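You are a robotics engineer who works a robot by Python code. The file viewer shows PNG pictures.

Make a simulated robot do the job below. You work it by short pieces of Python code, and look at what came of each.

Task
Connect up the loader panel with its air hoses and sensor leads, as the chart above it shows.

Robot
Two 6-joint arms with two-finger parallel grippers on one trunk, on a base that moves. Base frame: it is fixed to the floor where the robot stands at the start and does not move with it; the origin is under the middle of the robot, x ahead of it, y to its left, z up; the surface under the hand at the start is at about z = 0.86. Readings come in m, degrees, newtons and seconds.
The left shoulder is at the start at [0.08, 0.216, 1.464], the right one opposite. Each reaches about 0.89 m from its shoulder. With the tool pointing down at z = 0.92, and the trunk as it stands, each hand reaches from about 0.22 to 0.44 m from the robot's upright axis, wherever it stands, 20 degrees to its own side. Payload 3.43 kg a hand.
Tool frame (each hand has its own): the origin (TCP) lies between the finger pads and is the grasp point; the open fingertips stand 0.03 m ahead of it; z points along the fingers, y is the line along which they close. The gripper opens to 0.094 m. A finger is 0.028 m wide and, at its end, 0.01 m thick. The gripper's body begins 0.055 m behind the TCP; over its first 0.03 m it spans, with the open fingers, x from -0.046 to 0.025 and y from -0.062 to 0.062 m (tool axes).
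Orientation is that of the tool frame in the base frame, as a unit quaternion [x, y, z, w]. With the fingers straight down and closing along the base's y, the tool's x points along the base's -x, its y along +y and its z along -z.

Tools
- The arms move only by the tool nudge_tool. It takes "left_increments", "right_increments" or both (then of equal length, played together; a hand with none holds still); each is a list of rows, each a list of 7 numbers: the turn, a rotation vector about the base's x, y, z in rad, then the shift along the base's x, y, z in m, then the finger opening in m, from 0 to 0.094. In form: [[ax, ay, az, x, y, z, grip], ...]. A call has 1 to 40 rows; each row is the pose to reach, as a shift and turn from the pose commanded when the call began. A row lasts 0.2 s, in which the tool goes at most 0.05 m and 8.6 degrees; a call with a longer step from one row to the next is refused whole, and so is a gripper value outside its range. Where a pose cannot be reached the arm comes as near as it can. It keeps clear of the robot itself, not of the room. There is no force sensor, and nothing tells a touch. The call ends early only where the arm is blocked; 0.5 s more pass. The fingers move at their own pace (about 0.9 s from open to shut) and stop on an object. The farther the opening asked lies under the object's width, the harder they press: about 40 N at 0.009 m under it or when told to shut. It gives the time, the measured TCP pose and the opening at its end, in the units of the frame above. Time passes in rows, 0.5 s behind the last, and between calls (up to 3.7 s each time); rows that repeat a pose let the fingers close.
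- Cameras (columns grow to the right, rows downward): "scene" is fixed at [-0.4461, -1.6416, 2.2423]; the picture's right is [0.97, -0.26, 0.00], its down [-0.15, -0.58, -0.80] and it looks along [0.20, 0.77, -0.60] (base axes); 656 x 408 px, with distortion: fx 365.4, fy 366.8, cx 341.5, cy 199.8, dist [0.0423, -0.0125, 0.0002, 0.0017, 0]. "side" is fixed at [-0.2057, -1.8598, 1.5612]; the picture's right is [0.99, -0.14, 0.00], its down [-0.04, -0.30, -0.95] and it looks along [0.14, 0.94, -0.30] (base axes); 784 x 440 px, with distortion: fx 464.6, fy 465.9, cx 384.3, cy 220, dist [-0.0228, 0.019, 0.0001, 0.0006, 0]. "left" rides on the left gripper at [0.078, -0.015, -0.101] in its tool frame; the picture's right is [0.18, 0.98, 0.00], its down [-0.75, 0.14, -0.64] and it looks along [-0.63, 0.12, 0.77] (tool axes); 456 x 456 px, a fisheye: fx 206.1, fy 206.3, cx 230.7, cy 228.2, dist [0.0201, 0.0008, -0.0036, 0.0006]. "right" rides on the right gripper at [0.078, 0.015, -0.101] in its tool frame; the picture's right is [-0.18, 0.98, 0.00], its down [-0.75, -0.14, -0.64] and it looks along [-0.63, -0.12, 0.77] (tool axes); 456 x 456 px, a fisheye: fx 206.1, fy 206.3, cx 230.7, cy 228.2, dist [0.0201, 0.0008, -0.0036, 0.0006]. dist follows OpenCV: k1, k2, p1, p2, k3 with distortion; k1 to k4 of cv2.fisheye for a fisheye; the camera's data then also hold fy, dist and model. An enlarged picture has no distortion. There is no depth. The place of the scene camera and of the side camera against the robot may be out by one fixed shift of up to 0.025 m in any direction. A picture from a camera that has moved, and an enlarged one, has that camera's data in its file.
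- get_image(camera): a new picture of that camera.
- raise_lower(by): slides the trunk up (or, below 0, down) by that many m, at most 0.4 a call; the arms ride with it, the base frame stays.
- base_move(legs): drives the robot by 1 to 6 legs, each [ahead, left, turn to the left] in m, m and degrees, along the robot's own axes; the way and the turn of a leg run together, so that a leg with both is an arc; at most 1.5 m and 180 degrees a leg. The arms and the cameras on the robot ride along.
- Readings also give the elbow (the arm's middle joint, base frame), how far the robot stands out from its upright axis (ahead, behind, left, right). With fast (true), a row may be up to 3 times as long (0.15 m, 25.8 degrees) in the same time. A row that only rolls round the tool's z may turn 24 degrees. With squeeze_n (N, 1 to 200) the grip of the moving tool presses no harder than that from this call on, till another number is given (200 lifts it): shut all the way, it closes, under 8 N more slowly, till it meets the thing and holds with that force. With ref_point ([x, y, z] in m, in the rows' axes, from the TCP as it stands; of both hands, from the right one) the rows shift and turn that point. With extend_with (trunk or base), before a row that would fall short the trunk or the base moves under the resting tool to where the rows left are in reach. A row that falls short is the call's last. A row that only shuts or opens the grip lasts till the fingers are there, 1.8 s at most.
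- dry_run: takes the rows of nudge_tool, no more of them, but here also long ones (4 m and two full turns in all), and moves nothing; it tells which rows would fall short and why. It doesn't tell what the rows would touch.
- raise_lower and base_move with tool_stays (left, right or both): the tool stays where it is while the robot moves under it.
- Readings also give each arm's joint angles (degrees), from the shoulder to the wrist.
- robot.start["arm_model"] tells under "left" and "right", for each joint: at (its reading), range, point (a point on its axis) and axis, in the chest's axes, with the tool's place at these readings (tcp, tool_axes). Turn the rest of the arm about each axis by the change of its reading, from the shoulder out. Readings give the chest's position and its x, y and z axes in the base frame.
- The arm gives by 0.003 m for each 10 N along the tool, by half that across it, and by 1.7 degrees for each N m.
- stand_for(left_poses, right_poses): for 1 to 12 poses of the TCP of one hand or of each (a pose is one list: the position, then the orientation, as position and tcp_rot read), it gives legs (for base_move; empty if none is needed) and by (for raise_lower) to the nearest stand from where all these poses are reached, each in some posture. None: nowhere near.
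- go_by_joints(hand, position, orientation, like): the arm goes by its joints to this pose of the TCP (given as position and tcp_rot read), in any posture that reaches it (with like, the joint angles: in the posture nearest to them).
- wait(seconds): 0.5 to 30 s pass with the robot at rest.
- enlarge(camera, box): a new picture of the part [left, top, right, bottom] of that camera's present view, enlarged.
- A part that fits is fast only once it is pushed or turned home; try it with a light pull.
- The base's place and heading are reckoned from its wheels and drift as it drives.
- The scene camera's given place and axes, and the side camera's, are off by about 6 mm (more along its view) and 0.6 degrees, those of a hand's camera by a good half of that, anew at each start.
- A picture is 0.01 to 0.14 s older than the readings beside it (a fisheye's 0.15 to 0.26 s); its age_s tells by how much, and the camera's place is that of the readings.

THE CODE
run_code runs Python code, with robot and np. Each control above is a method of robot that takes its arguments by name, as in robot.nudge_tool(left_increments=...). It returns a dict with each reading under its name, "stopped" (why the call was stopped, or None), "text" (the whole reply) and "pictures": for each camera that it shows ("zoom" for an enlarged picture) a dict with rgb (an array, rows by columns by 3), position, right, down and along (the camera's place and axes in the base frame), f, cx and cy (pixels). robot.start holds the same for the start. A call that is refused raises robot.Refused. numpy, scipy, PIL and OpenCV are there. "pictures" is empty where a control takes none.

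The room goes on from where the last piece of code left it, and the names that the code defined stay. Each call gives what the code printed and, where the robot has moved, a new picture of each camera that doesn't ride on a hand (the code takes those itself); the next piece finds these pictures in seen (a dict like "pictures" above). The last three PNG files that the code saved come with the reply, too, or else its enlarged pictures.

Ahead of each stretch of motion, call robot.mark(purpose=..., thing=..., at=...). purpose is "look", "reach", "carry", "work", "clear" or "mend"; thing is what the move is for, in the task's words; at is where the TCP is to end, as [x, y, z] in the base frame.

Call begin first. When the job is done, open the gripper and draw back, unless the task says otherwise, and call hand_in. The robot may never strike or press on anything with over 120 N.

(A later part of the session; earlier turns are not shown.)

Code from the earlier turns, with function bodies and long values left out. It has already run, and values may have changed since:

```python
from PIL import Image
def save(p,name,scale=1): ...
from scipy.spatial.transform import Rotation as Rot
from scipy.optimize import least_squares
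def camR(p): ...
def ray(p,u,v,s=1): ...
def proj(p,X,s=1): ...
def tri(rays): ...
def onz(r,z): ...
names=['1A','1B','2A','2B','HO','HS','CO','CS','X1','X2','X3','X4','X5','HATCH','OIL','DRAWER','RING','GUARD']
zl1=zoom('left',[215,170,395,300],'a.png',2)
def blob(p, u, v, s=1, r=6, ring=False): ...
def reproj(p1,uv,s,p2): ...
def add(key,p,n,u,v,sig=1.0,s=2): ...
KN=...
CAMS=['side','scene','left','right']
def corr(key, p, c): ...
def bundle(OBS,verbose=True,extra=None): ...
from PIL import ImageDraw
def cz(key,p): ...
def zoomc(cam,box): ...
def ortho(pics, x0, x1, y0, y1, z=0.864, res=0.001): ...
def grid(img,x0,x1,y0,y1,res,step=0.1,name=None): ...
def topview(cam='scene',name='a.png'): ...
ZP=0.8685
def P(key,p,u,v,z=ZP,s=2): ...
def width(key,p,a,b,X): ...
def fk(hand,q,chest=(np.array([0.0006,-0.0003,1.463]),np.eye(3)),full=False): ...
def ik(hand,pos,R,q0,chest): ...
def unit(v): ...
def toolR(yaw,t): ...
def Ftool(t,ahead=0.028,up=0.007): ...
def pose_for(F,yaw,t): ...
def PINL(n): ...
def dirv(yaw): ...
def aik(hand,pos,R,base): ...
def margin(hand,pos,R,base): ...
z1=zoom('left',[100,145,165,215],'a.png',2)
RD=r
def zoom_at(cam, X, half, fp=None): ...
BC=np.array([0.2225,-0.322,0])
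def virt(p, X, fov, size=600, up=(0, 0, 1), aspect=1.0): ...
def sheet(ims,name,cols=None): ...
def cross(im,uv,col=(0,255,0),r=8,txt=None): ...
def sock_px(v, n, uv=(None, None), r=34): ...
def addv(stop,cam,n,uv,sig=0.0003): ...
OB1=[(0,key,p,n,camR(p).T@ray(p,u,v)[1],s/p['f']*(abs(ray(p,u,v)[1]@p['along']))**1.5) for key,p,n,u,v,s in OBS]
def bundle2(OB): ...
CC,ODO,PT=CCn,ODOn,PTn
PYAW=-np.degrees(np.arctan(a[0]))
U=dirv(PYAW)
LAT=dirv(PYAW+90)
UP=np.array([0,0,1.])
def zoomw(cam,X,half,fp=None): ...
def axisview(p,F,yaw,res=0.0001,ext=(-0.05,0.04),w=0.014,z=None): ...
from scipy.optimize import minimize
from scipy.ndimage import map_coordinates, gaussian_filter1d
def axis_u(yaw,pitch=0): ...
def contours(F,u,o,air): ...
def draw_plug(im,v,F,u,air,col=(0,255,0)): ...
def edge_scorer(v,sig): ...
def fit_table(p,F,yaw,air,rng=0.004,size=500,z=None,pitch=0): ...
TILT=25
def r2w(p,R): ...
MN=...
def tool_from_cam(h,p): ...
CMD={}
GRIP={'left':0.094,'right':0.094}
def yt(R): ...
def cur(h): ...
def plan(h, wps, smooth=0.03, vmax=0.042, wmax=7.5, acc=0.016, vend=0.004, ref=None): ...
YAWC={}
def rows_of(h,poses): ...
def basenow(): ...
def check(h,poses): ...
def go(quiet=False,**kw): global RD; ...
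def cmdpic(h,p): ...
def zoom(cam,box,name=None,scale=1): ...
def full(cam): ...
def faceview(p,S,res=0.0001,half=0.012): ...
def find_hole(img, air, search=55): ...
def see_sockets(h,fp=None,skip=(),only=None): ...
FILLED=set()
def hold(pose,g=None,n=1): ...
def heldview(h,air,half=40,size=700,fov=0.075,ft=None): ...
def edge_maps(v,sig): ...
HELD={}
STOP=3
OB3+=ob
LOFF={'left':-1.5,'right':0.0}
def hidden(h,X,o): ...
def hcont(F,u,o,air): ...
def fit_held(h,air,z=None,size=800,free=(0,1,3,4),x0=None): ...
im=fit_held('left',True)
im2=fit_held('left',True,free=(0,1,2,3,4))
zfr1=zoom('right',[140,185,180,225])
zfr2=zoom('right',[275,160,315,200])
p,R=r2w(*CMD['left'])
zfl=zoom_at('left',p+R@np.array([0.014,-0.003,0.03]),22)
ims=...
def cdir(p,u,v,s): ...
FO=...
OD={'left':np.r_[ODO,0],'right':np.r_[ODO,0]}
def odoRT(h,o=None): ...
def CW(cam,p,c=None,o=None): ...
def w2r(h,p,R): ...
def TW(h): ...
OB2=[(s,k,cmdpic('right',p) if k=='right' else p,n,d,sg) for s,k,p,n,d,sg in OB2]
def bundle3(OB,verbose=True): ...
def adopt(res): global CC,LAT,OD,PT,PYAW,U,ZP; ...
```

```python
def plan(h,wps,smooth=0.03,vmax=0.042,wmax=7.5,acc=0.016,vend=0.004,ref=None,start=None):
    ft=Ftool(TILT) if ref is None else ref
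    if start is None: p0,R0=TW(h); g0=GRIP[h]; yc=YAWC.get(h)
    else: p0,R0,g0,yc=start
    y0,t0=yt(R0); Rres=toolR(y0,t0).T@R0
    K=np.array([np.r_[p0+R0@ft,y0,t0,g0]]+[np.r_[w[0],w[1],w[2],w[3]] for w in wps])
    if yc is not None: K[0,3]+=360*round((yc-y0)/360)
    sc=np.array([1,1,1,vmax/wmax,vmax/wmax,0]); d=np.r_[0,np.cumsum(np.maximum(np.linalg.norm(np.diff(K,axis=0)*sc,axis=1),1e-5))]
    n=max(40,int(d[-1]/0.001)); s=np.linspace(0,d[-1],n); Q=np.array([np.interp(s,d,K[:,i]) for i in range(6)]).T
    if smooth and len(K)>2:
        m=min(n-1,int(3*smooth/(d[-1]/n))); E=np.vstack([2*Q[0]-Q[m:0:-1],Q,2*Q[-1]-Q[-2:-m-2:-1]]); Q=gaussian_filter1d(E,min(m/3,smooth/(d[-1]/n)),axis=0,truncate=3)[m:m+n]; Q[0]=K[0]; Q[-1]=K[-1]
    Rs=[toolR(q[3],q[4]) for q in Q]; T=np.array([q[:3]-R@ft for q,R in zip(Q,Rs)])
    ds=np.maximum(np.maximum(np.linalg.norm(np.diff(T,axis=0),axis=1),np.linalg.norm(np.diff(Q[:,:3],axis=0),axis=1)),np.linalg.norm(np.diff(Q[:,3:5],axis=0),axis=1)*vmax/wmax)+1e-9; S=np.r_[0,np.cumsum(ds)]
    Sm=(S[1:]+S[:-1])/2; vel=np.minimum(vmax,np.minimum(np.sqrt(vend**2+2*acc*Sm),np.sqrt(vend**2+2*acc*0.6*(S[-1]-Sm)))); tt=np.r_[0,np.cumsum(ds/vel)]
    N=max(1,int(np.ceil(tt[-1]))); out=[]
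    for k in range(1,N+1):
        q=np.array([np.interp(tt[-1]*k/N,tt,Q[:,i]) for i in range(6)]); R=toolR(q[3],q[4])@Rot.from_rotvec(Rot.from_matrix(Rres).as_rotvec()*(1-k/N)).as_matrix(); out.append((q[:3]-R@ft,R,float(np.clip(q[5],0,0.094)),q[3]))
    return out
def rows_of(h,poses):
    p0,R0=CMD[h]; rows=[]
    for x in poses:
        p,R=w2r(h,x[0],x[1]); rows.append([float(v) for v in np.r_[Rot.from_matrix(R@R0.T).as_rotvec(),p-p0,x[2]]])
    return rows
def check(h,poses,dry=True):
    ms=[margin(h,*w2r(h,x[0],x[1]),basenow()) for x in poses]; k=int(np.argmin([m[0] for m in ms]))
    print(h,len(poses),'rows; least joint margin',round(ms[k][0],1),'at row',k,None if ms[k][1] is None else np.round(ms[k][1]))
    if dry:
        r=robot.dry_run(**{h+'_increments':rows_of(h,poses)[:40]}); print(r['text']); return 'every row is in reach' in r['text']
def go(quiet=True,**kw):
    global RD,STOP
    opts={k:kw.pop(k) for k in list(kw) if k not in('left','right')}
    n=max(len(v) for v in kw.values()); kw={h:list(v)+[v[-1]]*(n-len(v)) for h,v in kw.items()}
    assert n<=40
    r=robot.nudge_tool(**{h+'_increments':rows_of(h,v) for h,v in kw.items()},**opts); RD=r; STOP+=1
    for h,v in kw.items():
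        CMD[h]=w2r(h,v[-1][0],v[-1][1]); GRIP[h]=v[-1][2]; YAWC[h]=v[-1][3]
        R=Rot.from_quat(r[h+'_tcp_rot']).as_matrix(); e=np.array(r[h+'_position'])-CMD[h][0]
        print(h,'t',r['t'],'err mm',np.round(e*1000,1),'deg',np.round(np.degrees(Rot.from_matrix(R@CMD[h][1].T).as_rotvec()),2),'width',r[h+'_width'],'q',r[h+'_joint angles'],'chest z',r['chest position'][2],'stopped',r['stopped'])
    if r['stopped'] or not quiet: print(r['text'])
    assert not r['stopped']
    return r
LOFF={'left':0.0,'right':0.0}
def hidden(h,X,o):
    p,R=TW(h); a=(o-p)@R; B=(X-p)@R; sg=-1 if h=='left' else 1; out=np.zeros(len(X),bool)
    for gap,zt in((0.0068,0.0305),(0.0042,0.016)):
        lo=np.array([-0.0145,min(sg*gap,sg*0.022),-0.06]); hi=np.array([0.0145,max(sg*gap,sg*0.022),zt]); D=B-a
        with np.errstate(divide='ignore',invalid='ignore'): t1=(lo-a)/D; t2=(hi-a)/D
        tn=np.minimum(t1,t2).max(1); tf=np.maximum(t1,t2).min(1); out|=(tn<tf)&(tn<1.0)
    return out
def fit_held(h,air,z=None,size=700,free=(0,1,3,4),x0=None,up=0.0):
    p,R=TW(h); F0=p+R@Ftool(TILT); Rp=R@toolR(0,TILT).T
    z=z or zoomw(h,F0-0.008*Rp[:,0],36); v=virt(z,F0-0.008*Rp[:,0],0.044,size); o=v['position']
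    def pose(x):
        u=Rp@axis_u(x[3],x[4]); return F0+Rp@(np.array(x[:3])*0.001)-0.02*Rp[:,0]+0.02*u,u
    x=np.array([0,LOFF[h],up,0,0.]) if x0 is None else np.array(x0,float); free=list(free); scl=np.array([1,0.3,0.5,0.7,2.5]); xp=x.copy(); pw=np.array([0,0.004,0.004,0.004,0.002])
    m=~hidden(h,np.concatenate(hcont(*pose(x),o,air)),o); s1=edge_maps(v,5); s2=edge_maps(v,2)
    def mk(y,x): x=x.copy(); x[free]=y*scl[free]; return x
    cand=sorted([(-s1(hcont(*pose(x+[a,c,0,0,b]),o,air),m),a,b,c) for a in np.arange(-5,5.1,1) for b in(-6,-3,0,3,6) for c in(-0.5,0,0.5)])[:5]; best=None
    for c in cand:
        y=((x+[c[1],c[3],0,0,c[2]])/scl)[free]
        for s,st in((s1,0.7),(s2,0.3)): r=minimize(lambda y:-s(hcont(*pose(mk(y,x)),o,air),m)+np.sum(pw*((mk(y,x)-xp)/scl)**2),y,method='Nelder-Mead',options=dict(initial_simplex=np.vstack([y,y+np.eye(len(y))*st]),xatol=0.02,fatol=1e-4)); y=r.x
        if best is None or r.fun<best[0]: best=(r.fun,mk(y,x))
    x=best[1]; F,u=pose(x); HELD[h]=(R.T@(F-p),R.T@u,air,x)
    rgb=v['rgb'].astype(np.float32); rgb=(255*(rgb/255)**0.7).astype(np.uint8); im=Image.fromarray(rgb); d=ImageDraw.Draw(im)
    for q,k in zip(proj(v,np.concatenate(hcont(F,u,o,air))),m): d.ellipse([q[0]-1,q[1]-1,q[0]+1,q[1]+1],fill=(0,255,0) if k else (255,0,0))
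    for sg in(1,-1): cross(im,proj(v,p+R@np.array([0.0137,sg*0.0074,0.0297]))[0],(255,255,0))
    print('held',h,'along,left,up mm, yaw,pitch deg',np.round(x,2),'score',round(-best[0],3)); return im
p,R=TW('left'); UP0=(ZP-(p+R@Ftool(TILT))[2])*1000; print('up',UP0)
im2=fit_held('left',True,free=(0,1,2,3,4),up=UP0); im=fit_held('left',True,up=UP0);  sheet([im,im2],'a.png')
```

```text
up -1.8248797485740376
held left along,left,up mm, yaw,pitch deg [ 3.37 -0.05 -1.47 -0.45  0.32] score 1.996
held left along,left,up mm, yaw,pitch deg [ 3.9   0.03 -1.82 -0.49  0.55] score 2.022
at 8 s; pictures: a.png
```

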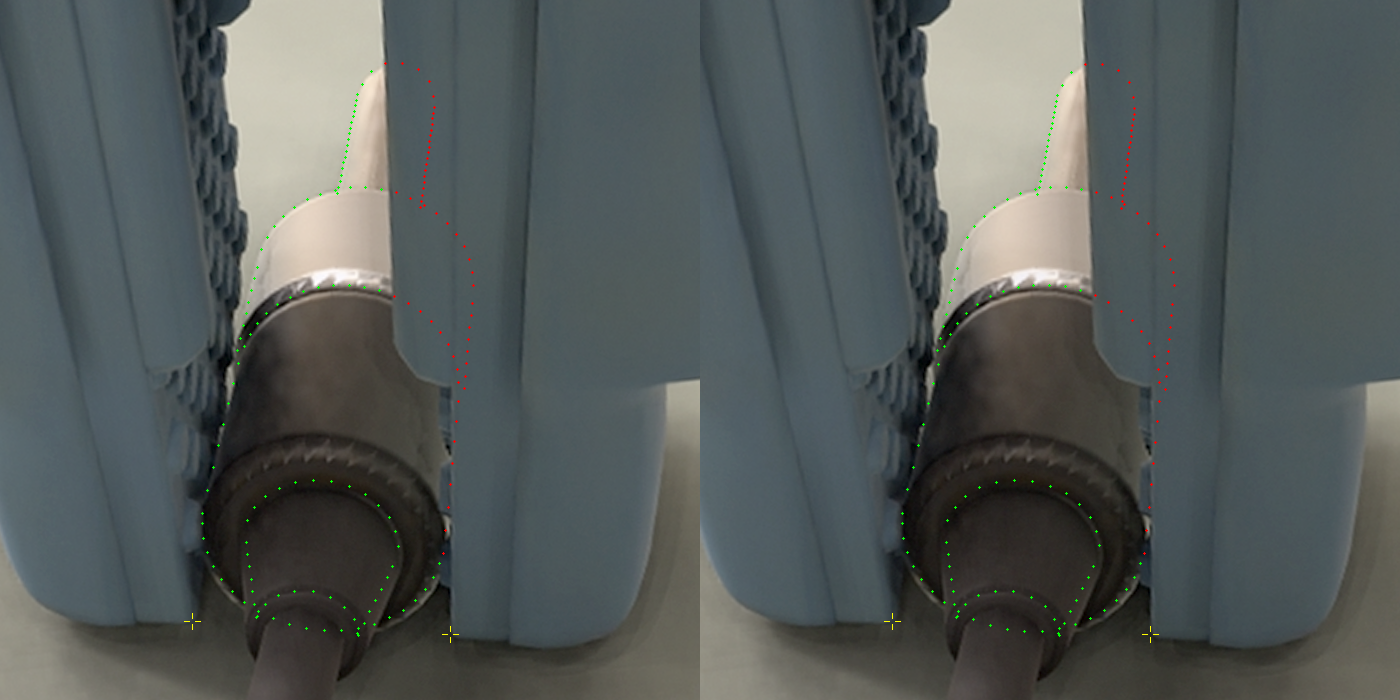

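```python
def held_world(h):
    p,R=TW(h); return p+R@HELD[h][0],R@HELD[h][1]
def ins_yt(h): x=HELD[h][3]; return PYAW-x[3],TILT-x[4]
def pinl(h): return 0.029 if HELD[h][2] else 0.009
def carry_plan(h,n,via=(),lift=0.035,stand=0.008,back=0.03,smooth=0.018,**kw):
    F,u=held_world(h); y0,t0=yt(TW(h)[1]); y0+=360*round((YAWC[h]-y0)/360); y,t=ins_yt(h); S=PT[n]; d=pinl(h)+stand
    w=[(F+[0,0,lift],y0,t0,0.0)]+[(np.array(v[0]),v[1],v[2] if len(v)>2 else t,0.0) for v in via]+[(S-U*(d+back),y,t,0.0),(S-U*d,y,t,0.0)]
    return plan(h,w,smooth=smooth,ref=HELD[h][0],**kw)
def tcp_home(h,n): y,t=ins_yt(h); return (PT[n]-toolR(y,t)@HELD[h][0]).tolist()
def precheck(h,n,name='a.png',fixed=True):
    global OB3
    x=HELD[h][3]; ims=[fit_held(h,HELD[h][2],x0=[x[0],0,x[2],0,x[4]],size=600)]
    ob,si=see_sockets(h); OB3+=ob
    F,u=held_world(h); tip=F+u*pinl(h); e=tip-PT[n]; print('tip vs',n,'along,left,up mm',np.round(np.array([e@U,e@LAT,e[2]])*1000,2),'axis yaw,pitch',np.round(np.degrees([u@LAT,u[2]]),2))
    if fixed:
        for cam in('scene','side'):
            z=zoomw(cam,tip,14); v=virt(z,tip,0.08,600); im=Image.fromarray(v['rgb']); d=ImageDraw.Draw(im)
            for c in contours(F,u,v['position'],HELD[h][2])[:2]: d.line([tuple(q) for q in proj(v,c)],fill=(0,255,0))
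            cross(im,proj(v,tip)[0],(255,0,255)); cross(im,proj(v,PT[n])[0],(0,255,255)); ims.append(im)
    if si: sheet(si,'b.png')
    sheet(ims,name)
    return ob
robot.mark(purpose='carry',thing='black air hose plug to CHUCK OPEN',at=tcp_home('left','CO'))
PATH=carry_plan('left','CO',lift=0.03,back=0.025,vmax=0.03)
if check('left',PATH): go(left=PATH); ob=precheck('left','CO')
save(full('left'),'c.png',2)
```

```text
left 8 rows; least joint margin 35.9 at row 5 [  7.   3.   0. 101.   2. -79.  -4.]
every row is in reach
left t 10.4 err mm [ 0.9  1.8 -1. ] deg [ 0.19 -0.04 -0.23] width 0.0126 q [6.6, 6.9, 0.0, 96.1, 2.5, -78.6, -6.3] chest z 1.4638 stopped None
held left along,left,up mm, yaw,pitch deg [ 4.42  0.24 -1.82 -1.11 11.57] score 2.066
   HO seen off (left,up) mm [-0.03 -0.4 ] r 36.5
   HS seen off (left,up) mm [-0.6  -0.03] r 36.8
   CS seen off (left,up) mm [-1.19  0.61] r 36.9
   HATCH seen off (left,up) mm [-1.46  1.08] r 32.3
tip vs CO along,left,up mm [-8.38 -0.31  9.37] axis yaw,pitch [-0.61 10.96]
at 10 s; pictures: scene, side, b.png, a.png, c.png
```

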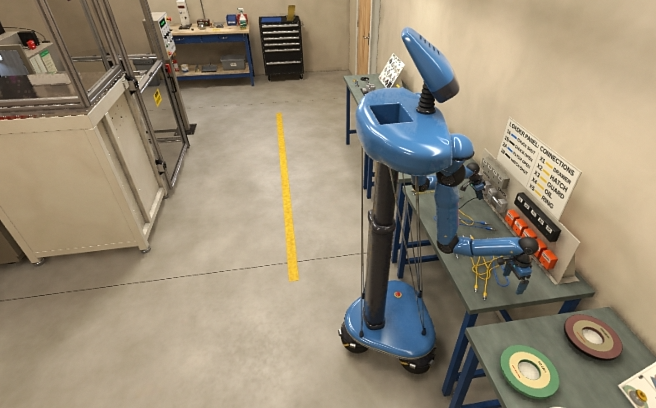

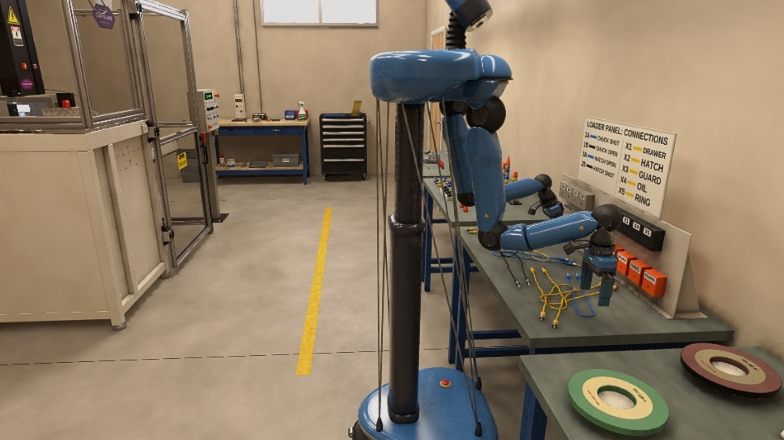

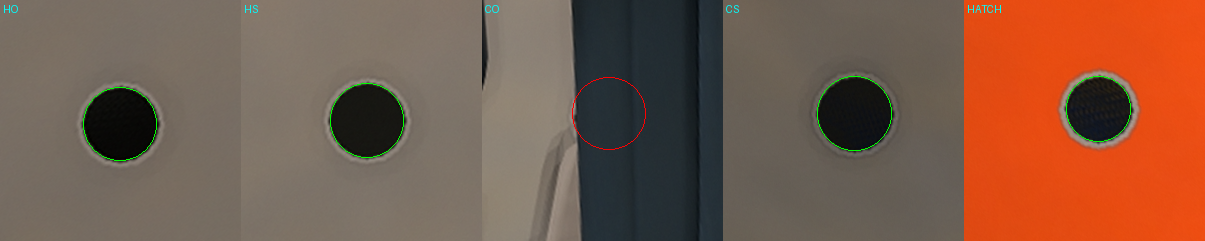

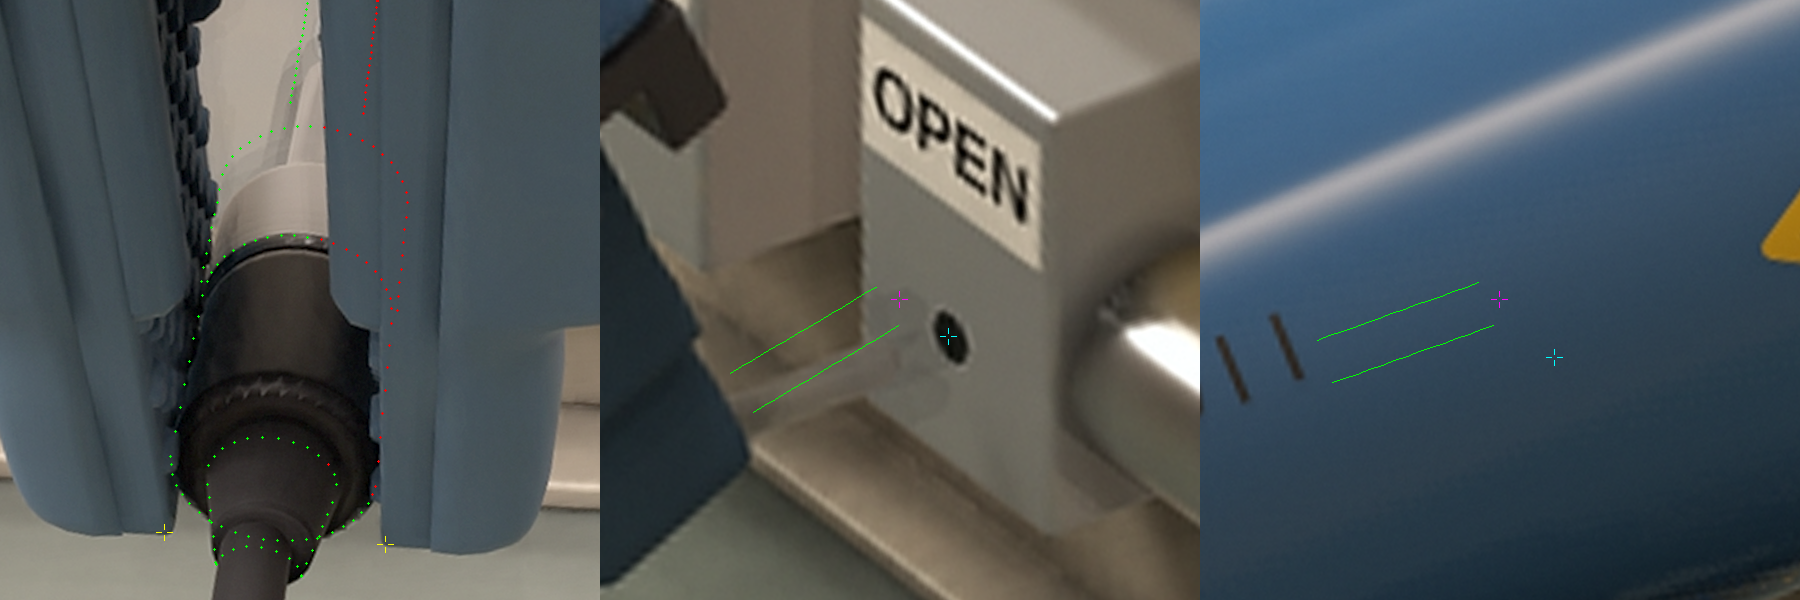

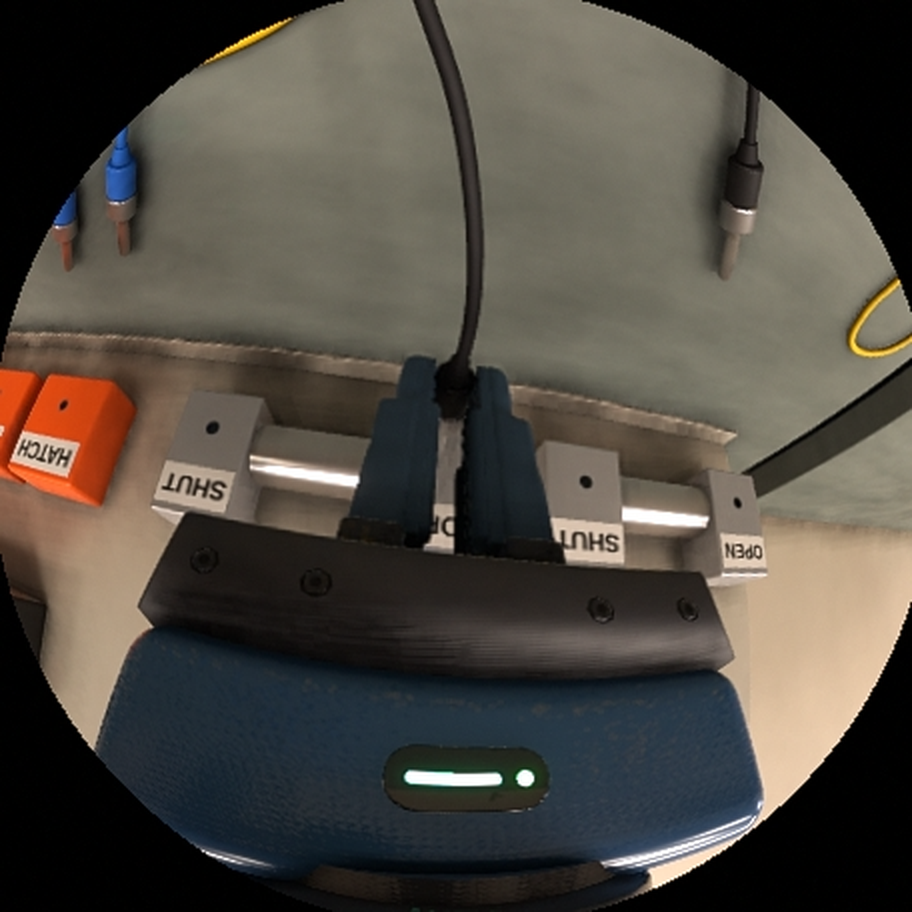

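```python
def set_held(h,x,air):
    R=toolR(0,TILT); x=np.array(x,float); u=axis_u(x[3],x[4]); F=x[:3]*0.001-0.02*np.array([1,0,0])+0.02*u
    HELD[h]=(Ftool(TILT)+R.T@F,R.T@u,air,x)
DEL={'left':(np.eye(3),np.zeros(3)),'right':(np.eye(3),np.zeros(3))}
def pnp(h,ob):
    p,R=TW(h)
    if not ob: DEL[h]=(np.eye(3),np.zeros(3)); print('no sockets seen'); return
    cw=CW(h,ob[0][2]); X=np.array([PT[o[3]] for o in ob]); D=np.array([o[4] for o in ob]); SG=np.array([o[5] for o in ob])[:,None]
    def f(x):
        Rd=Rot.from_rotvec(x[:3]).as_matrix(); o=p+Rd@(cw['position']-p)+x[3:]; E=(X-o)@(Rd@camR(cw))
        return np.r_[((E/np.linalg.norm(E,axis=1)[:,None]-D)/SG).ravel(),x[:3]/0.003,x[3:]/0.0008]
    s=least_squares(f,np.zeros(6),x_scale=0.001); x=s.x; Rd=Rot.from_rotvec(x[:3]).as_matrix(); DEL[h]=(Rd,p-Rd@p+x[3:])
    print('pnp deg',np.round(np.degrees(x[:3]),2),'mm',np.round(x[3:]*1000,2),'res',np.round(np.linalg.norm(s.fun[:-6].reshape(-1,3),axis=1),1))
def held_true(h): F,u=held_world(h); Rd,t=DEL[h]; return Rd@F+t,Rd@u
def draw_held(h,size=600):
    p,R=TW(h); F0=p+R@Ftool(TILT); Rp=R@toolR(0,TILT).T; z=zoomw(h,F0-0.004*Rp[:,0],36); v=virt(z,F0-0.004*Rp[:,0],0.048,size); F,u=held_world(h)
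    im=Image.fromarray((255*(v['rgb']/255.)**0.7).astype(np.uint8)); d=ImageDraw.Draw(im); C=np.concatenate(hcont(F,u,v['position'],HELD[h][2])); m=~hidden(h,C,v['position'])
    for q,k in zip(proj(v,C),m): d.ellipse([q[0]-1,q[1]-1,q[0]+1,q[1]+1],fill=(0,255,0) if k else (255,0,0))
    return im
def fixedview(cam,h,n,size=600,fov=0.07,stretch=True):
    F,u=held_true(h); tip=F+u*pinl(h); z=zoomw(cam,PT[n]-0.012*U,12); v=virt(z,PT[n]-0.015*U,fov,size); rgb=v['rgb'].astype(np.float32)
    if stretch:
        c=rgb[size//4:3*size//4,size//4:3*size//4]; lo,hi=np.percentile(c,2),np.percentile(c,96); rgb=np.clip((rgb-lo)/(hi-lo)*200+20,0,255)
    im=Image.fromarray(rgb.astype(np.uint8)); d=ImageDraw.Draw(im); o=v['position']; s=unit(np.cross(u,F-o)); pr=0.003 if HELD[h][2] else 0.0025
    for sg in(1,-1):
        for a in np.arange(0,pinl(h)-0.001,0.0015): q=proj(v,F+u*a+sg*s*pr)[0]; d.ellipse([q[0]-1,q[1]-1,q[0]+1,q[1]+1],fill=(0,255,0))
        for a in np.arange(-0.012,0.0001,0.0015): q=proj(v,F+u*a+sg*s*0.0073)[0]; d.ellipse([q[0]-1,q[1]-1,q[0]+1,q[1]+1],fill=(0,255,0))
    cross(im,proj(v,tip)[0],(255,0,255)); cross(im,proj(v,PT[n])[0],(0,255,255)); return im
def report(h,n):
    F,u=held_true(h); e=F+u*pinl(h)-PT[n]; print('tip vs',n,'along,left,up mm',np.round(np.array([e@U,e@LAT,e[2]])*1000,2),'axis yaw,pitch',np.round(np.degrees([u@LAT,u[2]]),2))
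set_held('left',[3.9,0.03,-1.82,-0.3,0.4],True); pnp('left',ob); report('left','CO')
sheet([draw_held('left',700),fixedview('scene','left','CO',700)],'a.png')
```

```text
pnp deg [ 0.19  0.   -0.03] mm [ 0.66  0.78 -0.51] res [0.3 0.3 0.2 0.3]
tip vs CO along,left,up mm [-7.4   1.04 -0.65] axis yaw,pitch [ 0.16 -0.16]
at 10 s; pictures: a.png
```

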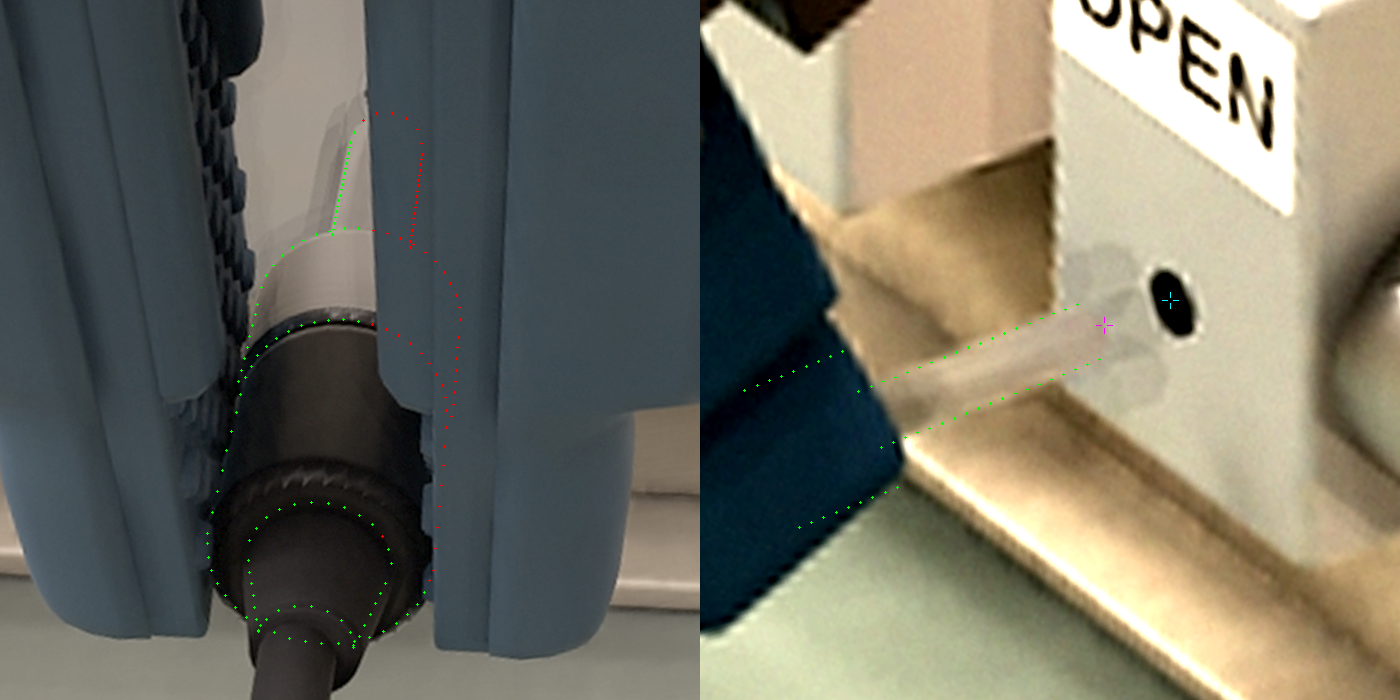

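```python
AIM={}
def aim(h,n,dl=0,du=0):
    # commanded orientation and tcp at which the true ferrule face sits on the socket
    p,R=TW(h); Rd,t=DEL[h]; F,u=held_true(h); Rc=Rot.from_rotvec(np.cross(u,U)).as_matrix(); R2=Rc@R
    Fc=Rd.T@(PT[n]+dl*1e-3*LAT+du*1e-3*UP-t); AIM[h]=(Fc-R2@HELD[h][0],R2)
def at_gap(h,gaps,g=0.0):
    p,R=AIM[h]; return [(p-U*a*1e-3,R,g,YAWC[h]) for a in gaps]
def lag(h):
    e=np.array(RD[h+'_position'])-CMD[h][0]; print('reading minus command along,left,up',np.round(np.array([e@U,e@LAT,e[2]])*1000,1))
def after(h,n,name='a.png',scene=True,keep=False):
    global OB3
    lag(h); ob,si=see_sockets(h,skip=(n,)); old=DEL[h]; pnp(h,ob); report(h,n); F,u=held_true(h); print('gap of ferrule mm',round((PT[n]-F)@U*1000,2))
    ims=[draw_held(h,600)]
    if scene: ims+=[fixedview(c,h,n,600) for c in (('scene',) if scene is True else scene)]
    sheet(ims,name); return ob
robot.mark(purpose='work',thing='push black air hose plug into CHUCK OPEN',at=tcp_home('left','CO'))
lag('left'); aim('left','CO')
go(left=at_gap('left',[34.5,32,29,26,23.5,22])); ob=after('left','CO')
```

```text
reading minus command along,left,up [ 0.8  1.9 -1. ]
left t 11.9 err mm [-0.5  0.6 -2.1] deg [0.27 0.34 0.17] width 0.0126 q [6.0, 9.1, 0.0, 93.5, 2.1, -78.3, -5.6] chest z 1.4638 stopped None
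reading minus command along,left,up [-0.6  0.5 -2.1]
   HO seen off (left,up) mm [-2.57  1.01] r 35.9
   HS seen off (left,up) mm [-1.44  1.41] r 36.2
   CS seen off (left,up) mm [0.77 2.17] r 36.3
   HATCH seen off (left,up) mm [2.04 2.67] r 31.8
pnp deg [ 0.22  0.06 -0.02] mm [-1.75  0.44 -0.77] res [0.1 0.3 0.3 0.4]
tip vs CO along,left,up mm [ 4.59 -0.47 -0.31] axis yaw,pitch [ 0.01 -0.06]
gap of ferrule mm 24.41
at 12 s; pictures: scene, side, a.png
```

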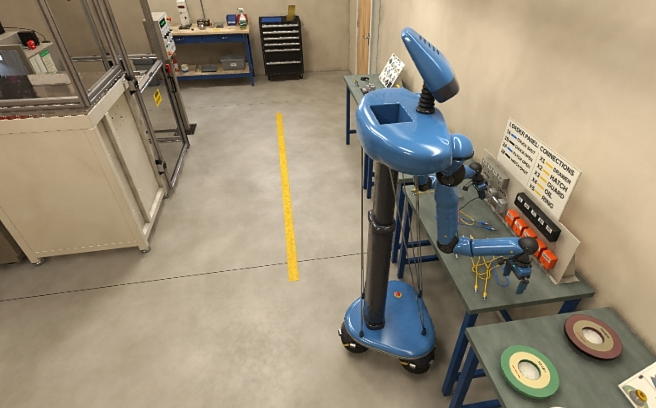

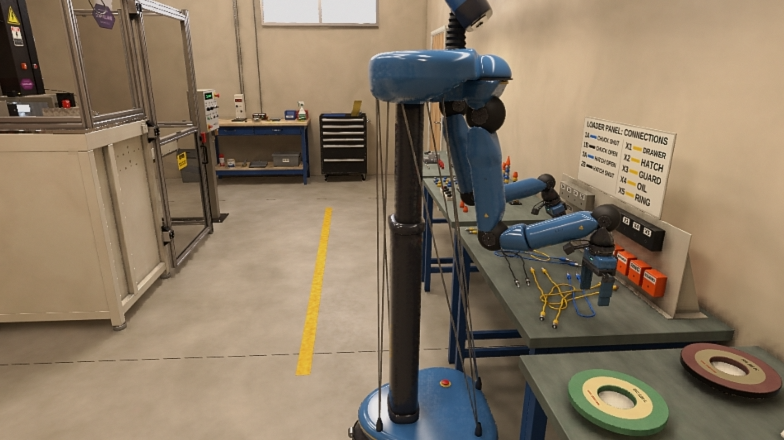

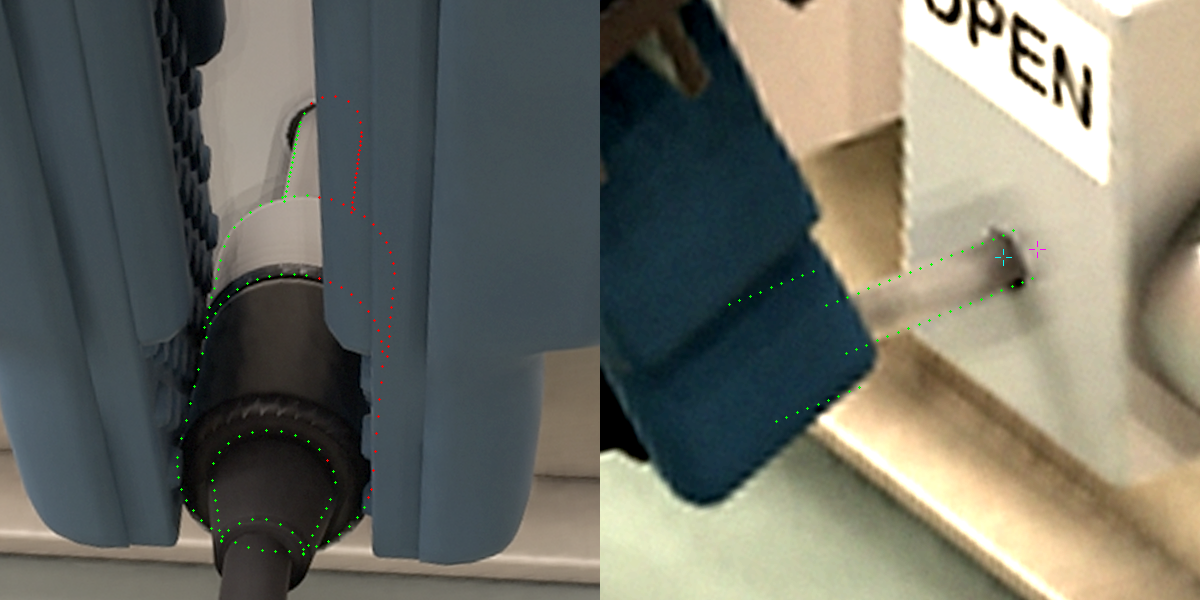

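```python
go(left=at_gap('left',[19,15,11,7,3.5,0.5,-2,-3.5,-3.5])); ob=after('left','CO')
```

```text
left t 14.0 err mm [-5.5  1.5 -2.1] deg [0.3  0.59 0.06] width 0.0126 q [5.8, 12.6, 0.0, 88.7, 2.0, -77.5, -5.5] chest z 1.4632 stopped None
reading minus command along,left,up [-5.6  1.1 -2.1]
   HS seen off (left,up) mm [-4.96  4.51] r 34.8
   CS seen off (left,up) mm [4.29 5.28] r 34.9
pnp deg [ 0.17  0.16 -0.12] mm [-6.45  1.1  -0.92] res [1.4 1.4]
tip vs CO along,left,up mm [25.31 -0.29 -0.56] axis yaw,pitch [-0.09 -0.16]
gap of ferrule mm 3.69
at 14 s; pictures: scene, side, a.png
```

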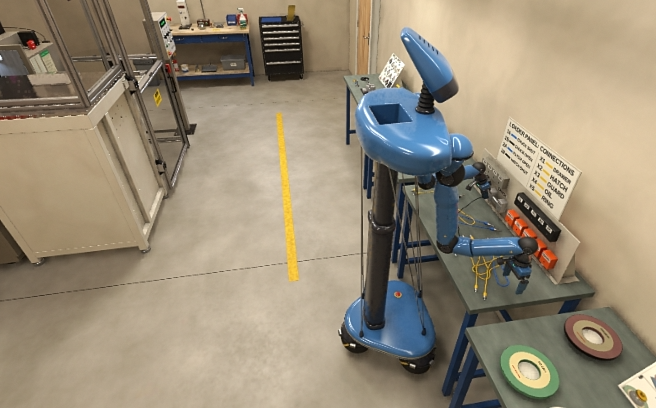

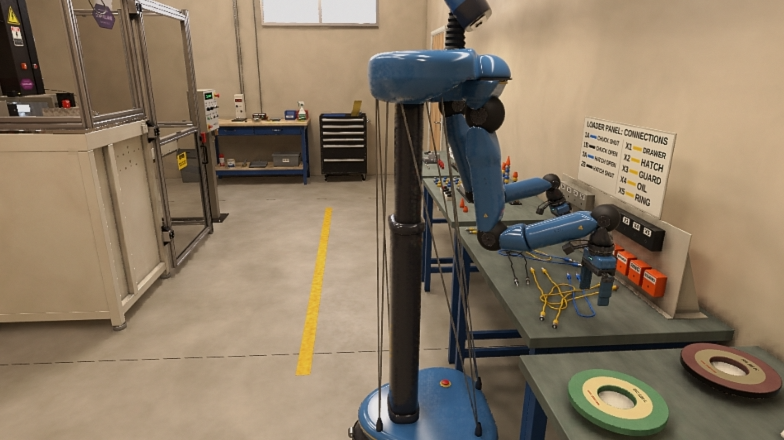

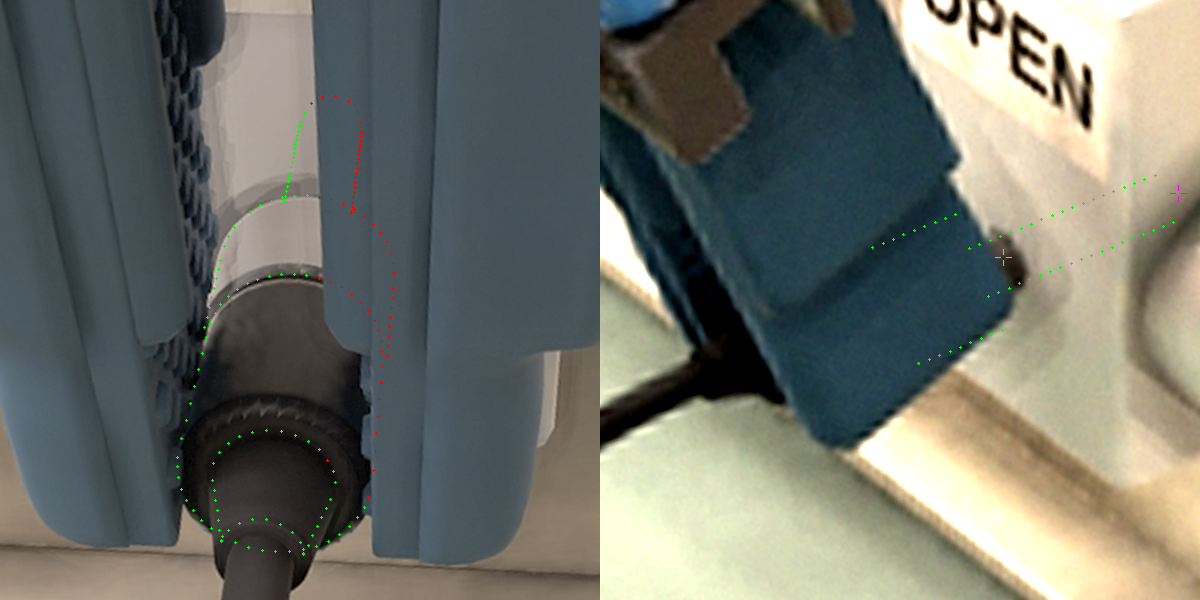

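```python
def see_sockets(h,fp=None,skip=(),only=None,guess=0.0):
    fp=fp or full(h); w=CW(h,fp); out=[]; ims=[]
    for n in names:
        if n in skip or n in FILLED or (only and n not in only): continue
        S=PT[n]+U*guess
        u,v=proj(w,S)[0]; dist=np.linalg.norm(S-w['position']); uu=u if h=='left' else 456-u
        if np.hypot(u-228,v-228)>222 or dist>0.55: continue
        if 72<uu<366 and v>257+(uu-92)*0.115: continue
        if (S-w['position'])@U<0.25*dist: continue
        z=zoom_at(h,S,max(12,0.013*206/dist),fp); img=faceview(CW(h,z),S); x,frac,dr=find_hole(img,n in names[:8])
        ok=frac>0.8 and dr<4; X=S-(x[0]-120)*1e-4*LAT-(x[1]-120)*1e-4*UP
        im=Image.fromarray(img); d=ImageDraw.Draw(im); d.ellipse([x[0]-x[2],x[1]-x[2],x[0]+x[2],x[1]+x[2]],outline=(0,255,0) if ok else (255,0,0)); d.text((3,3),n,fill=(0,255,255)); ims.append(im)
        if ok: cw=CW(h,z); out.append((STOP,h,z,n,camR(cw).T@unit(X-cw['position']),0.00015/dist))
    print('  sockets used:',[o[3] for o in out]); return out,ims
def pnp(h,ob,loose=False):
    p,R=TW(h)
    if not ob: DEL[h]=(np.eye(3),np.zeros(3)); print('no sockets seen'); return
    cw=CW(h,ob[0][2]); X=np.array([PT[o[3]] for o in ob]); D=np.array([o[4] for o in ob]); SG=np.array([o[5] for o in ob])[:,None]; B=np.array([U,LAT,UP])
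    def f(x):
        Rd=Rot.from_rotvec(x[:3]).as_matrix(); o=p+Rd@(cw['position']-p)+x[3:]; E=(X-o)@(Rd@camR(cw))
        return np.r_[((E/np.linalg.norm(E,axis=1)[:,None]-D)/SG).ravel(),x[:3]/0.003,B@x[3:]/[0.01 if loose else 0.0008,0.0008,0.002 if loose else 0.0008]]
    s=least_squares(f,np.zeros(6),x_scale=0.001); x=s.x; Rd=Rot.from_rotvec(x[:3]).as_matrix(); DEL[h]=(Rd,p-Rd@p+x[3:])
    print('pnp deg',np.round(np.degrees(x[:3]),2),'mm along,left,up',np.round(B@x[3:]*1000,2),'res',np.round(np.linalg.norm(s.fun[:-6].reshape(-1,3),axis=1),1))
def after(h,n,name='a.png',scene=True):
    lag(h); e=(np.array(RD[h+'_position'])-CMD[h][0])@U; ob,si=see_sockets(h,skip=(n,),guess=-e); pnp(h,ob,True); report(h,n); F,u=held_true(h); print('gap of ferrule mm',round((PT[n]-F)@U*1000,2))
    ims=[draw_held(h,600)]
    if scene: ims+=[fixedview(c,h,n,600) for c in (('scene',) if scene is True else scene)]
    sheet(ims,name); return ob
ob=after('left','CO')
go(left=at_gap('left',[-5,-6.5,-6.5])); ob=after('left','CO')
```

```text
reading minus command along,left,up [-5.6  1.1 -2.1]
  sockets used: ['HO', 'HS', 'CS', 'HATCH']
pnp deg [ 0.2  -0.01 -0.06] mm along,left,up [-6.92  0.5  -0.94] res [0.2 0.4 0.2 0.3]
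tip vs CO along,left,up mm [24.99 -0.32 -0.41] axis yaw,pitch [-0.03  0.01]
gap of ferrule mm 4.01
left t 14.8 err mm [-5.9  1.7 -0.9] deg [0.4  0.81 0.2 ] width 0.0126 q [5.7, 13.1, 0.0, 88.2, 2.0, -77.6, -5.4] chest z 1.4632 stopped None
reading minus command along,left,up [-6.   1.2 -0.9]
  sockets used: ['HO', 'HS', 'CS', 'HATCH']
pnp deg [ 0.2  -0.01 -0.04] mm along,left,up [-7.64  0.5  -0.9 ] res [0.1 0.3 0.2 0.3]
tip vs CO along,left,up mm [27.26 -0.31 -0.37] axis yaw,pitch [-0.01  0.01]
gap of ferrule mm 1.74
at 15 s; pictures: scene, side, a.png
```

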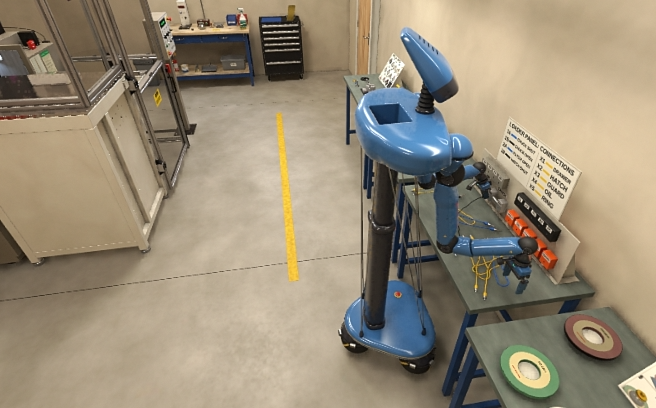

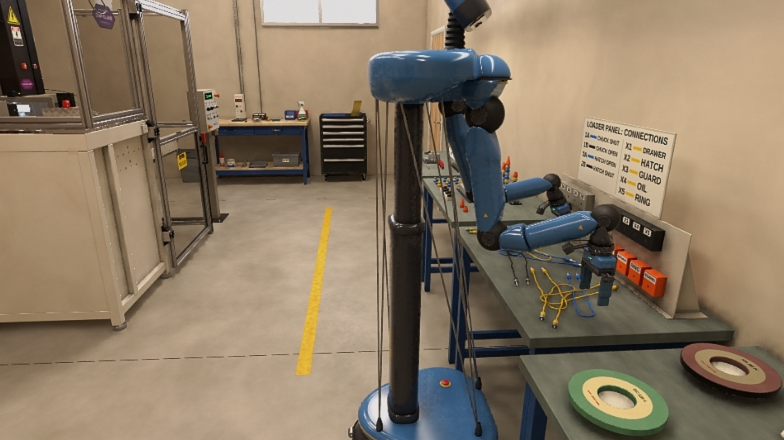

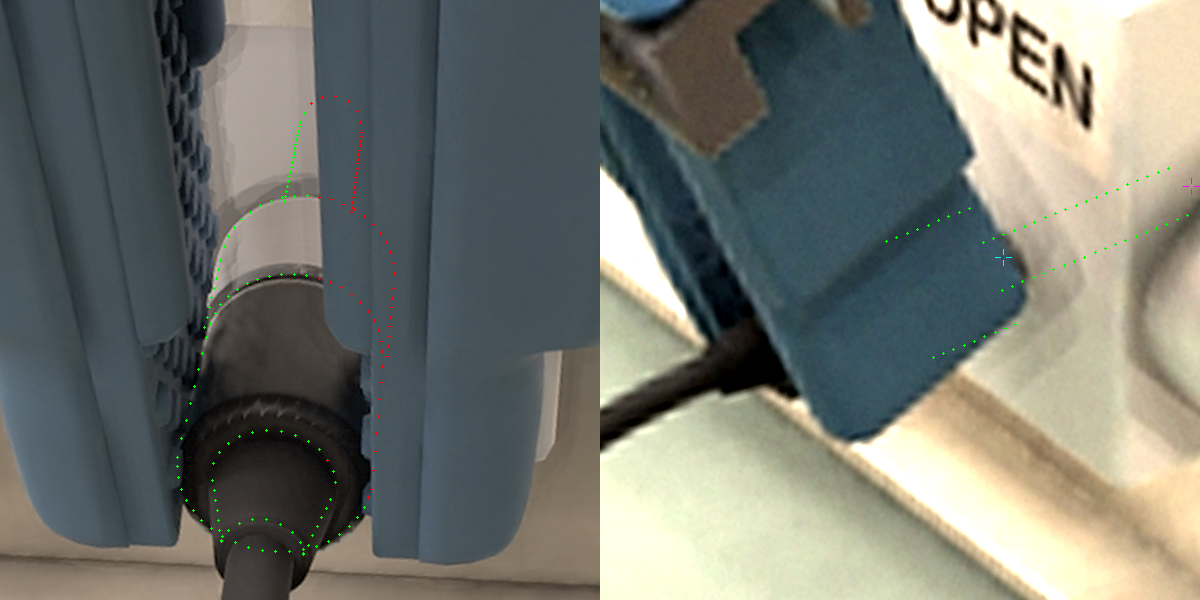

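```python
go(left=at_gap('left',[-8.5,-10.5,-10.5])); ob=after('left','CO')
```

```text
left t 15.8 err mm [-7.4  0.7 -0.3] deg [0.29 0.82 0.17] width 0.0126 q [5.6, 13.8, 0.0, 87.2, 1.9, -77.3, -5.3] chest z 1.4633 stopped None
reading minus command along,left,up [-7.4  0.2 -0.3]
  sockets used: ['HO', 'HS', 'CS', 'HATCH']
pnp deg [ 0.22 -0.01  0.01] mm along,left,up [-8.57  0.46 -0.92] res [0.1 0.3 0.2 0.4]
tip vs CO along,left,up mm [30.33 -0.28 -0.38] axis yaw,pitch [0.04 0.01]
gap of ferrule mm -1.33
at 16 s; pictures: scene, side, a.png
```

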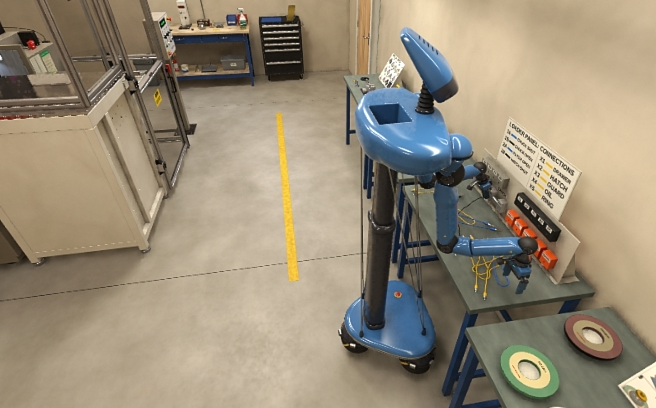

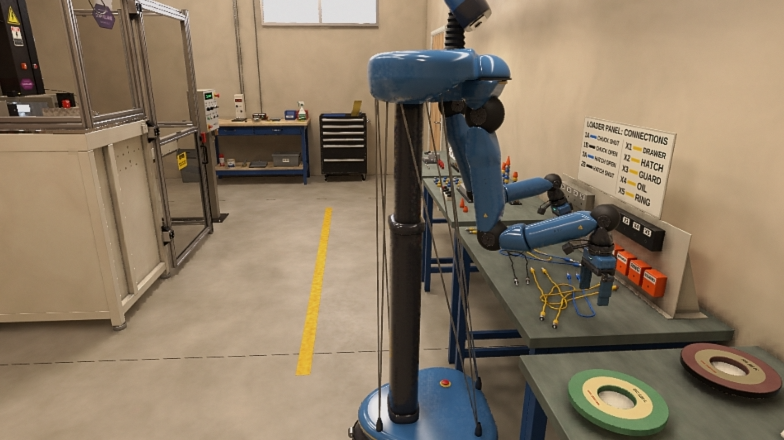

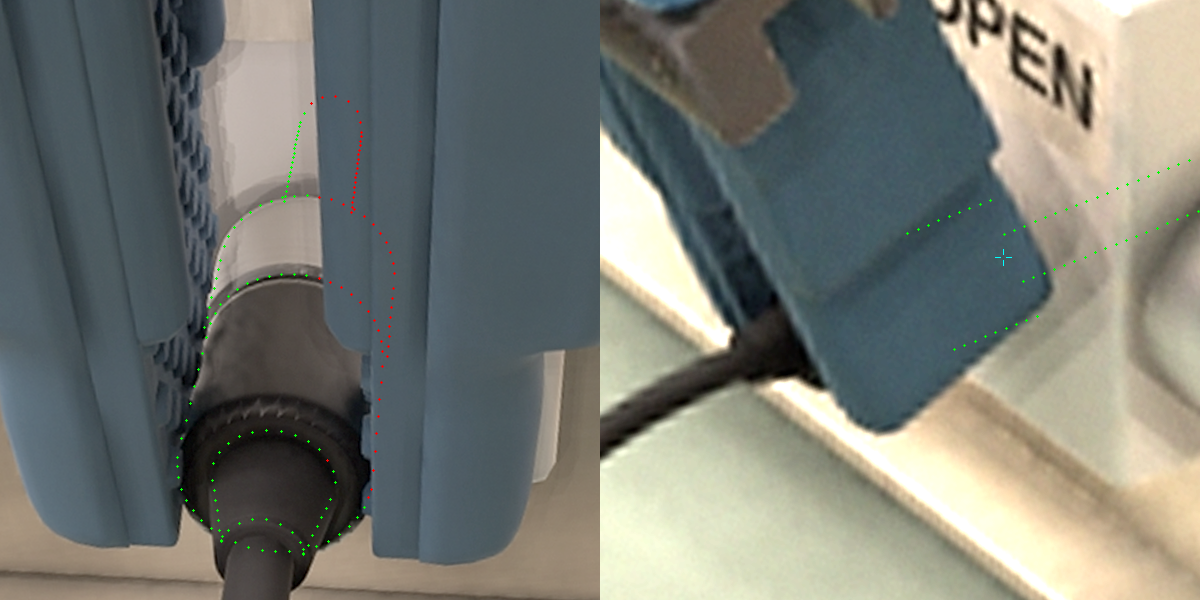

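```python
go(left=at_gap('left',[-12,-13,-13])); ob=after('left','CO')
```

```text
left t 16.6 err mm [-9.4  0.9 -0.3] deg [0.32 1.04 0.06] width 0.0126 q [5.7, 14.1, 0.0, 86.7, 2.0, -77.5, -5.4] chest z 1.4634 stopped None
reading minus command along,left,up [-9.5  0.2 -0.3]
  sockets used: ['HO', 'HS', 'CS', 'HATCH']
pnp deg [ 0.19 -0.01 -0.08] mm along,left,up [-10.19   0.52  -0.94] res [0.1 0.3 0.2 0.3]
tip vs CO along,left,up mm [31.21 -0.34 -0.4 ] axis yaw,pitch [-0.05  0.01]
gap of ferrule mm -2.21
at 17 s; pictures: scene, side, a.png
```

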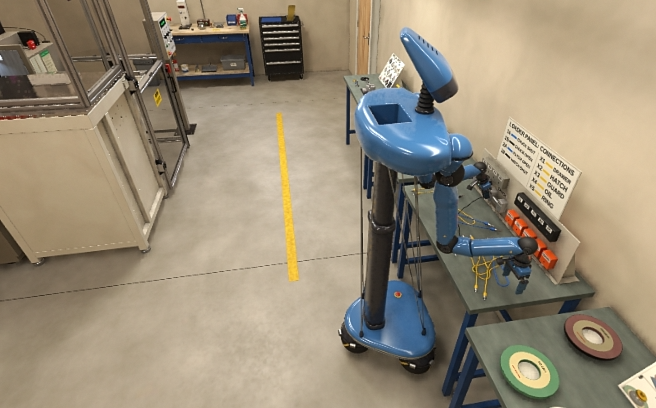

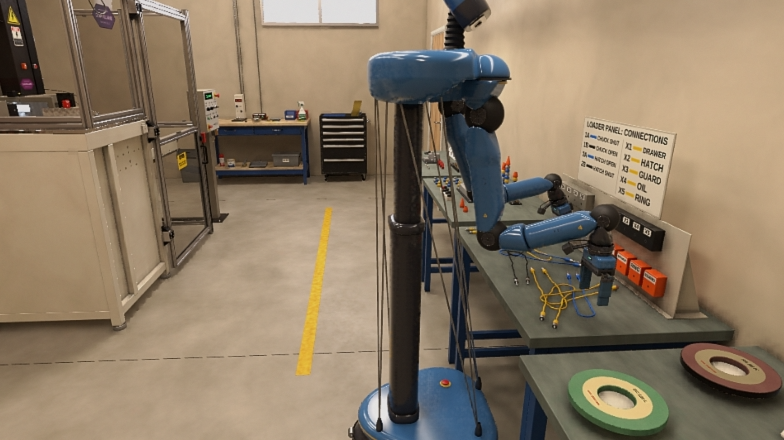

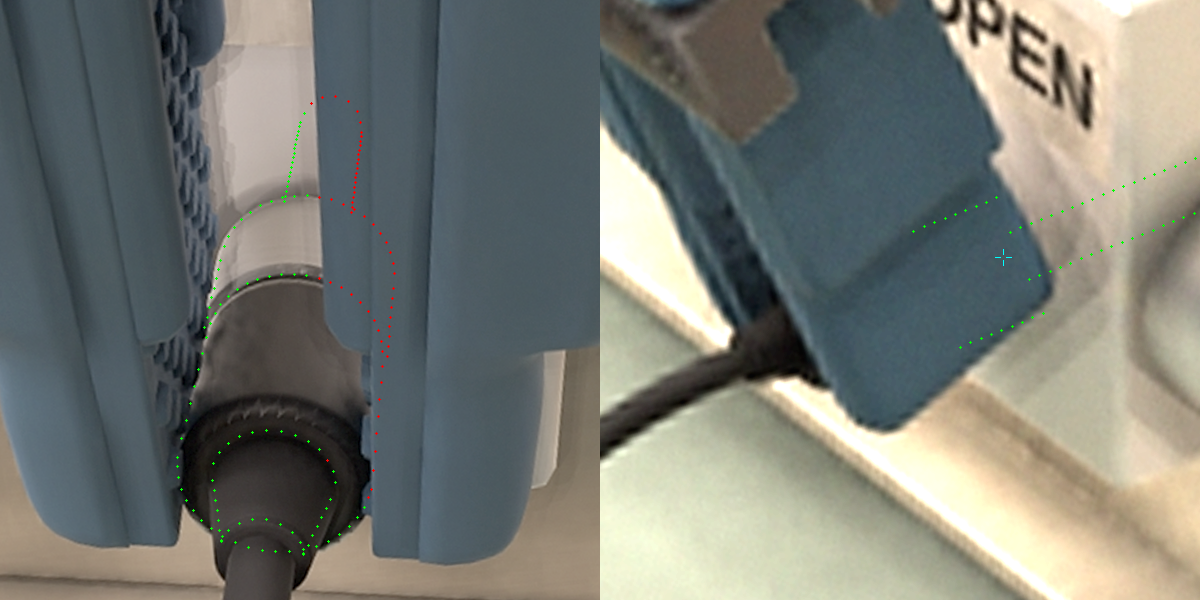

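```python
robot.mark(purpose='work',thing='light pull on the plug in CHUCK OPEN',at=(AIM['left'][0]).tolist())
go(left=at_gap('left',[-8,-3,0,1.0])); ob=after('left','CO')
```

```text
left t 17.6 err mm [ 3.9 -0.1 -0.8] deg [ 0.28 -0.13  0.06] width 0.0126 q [5.8, 12.5, 0.0, 89.0, 2.1, -76.7, -5.5] chest z 1.4628 stopped None
reading minus command along,left,up [ 3.9  0.1 -0.8]
  sockets used: ['HO', 'HS', 'CS', 'HATCH']
pnp deg [ 0.24 -0.01 -0.01] mm along,left,up [ 3.84  0.43 -1.23] res [0.1 0.3 0.2 0.3]
tip vs CO along,left,up mm [31.24 -0.33 -0.69] axis yaw,pitch [0.02 0.01]
gap of ferrule mm -2.24
at 18 s; pictures: scene, side, a.png
```

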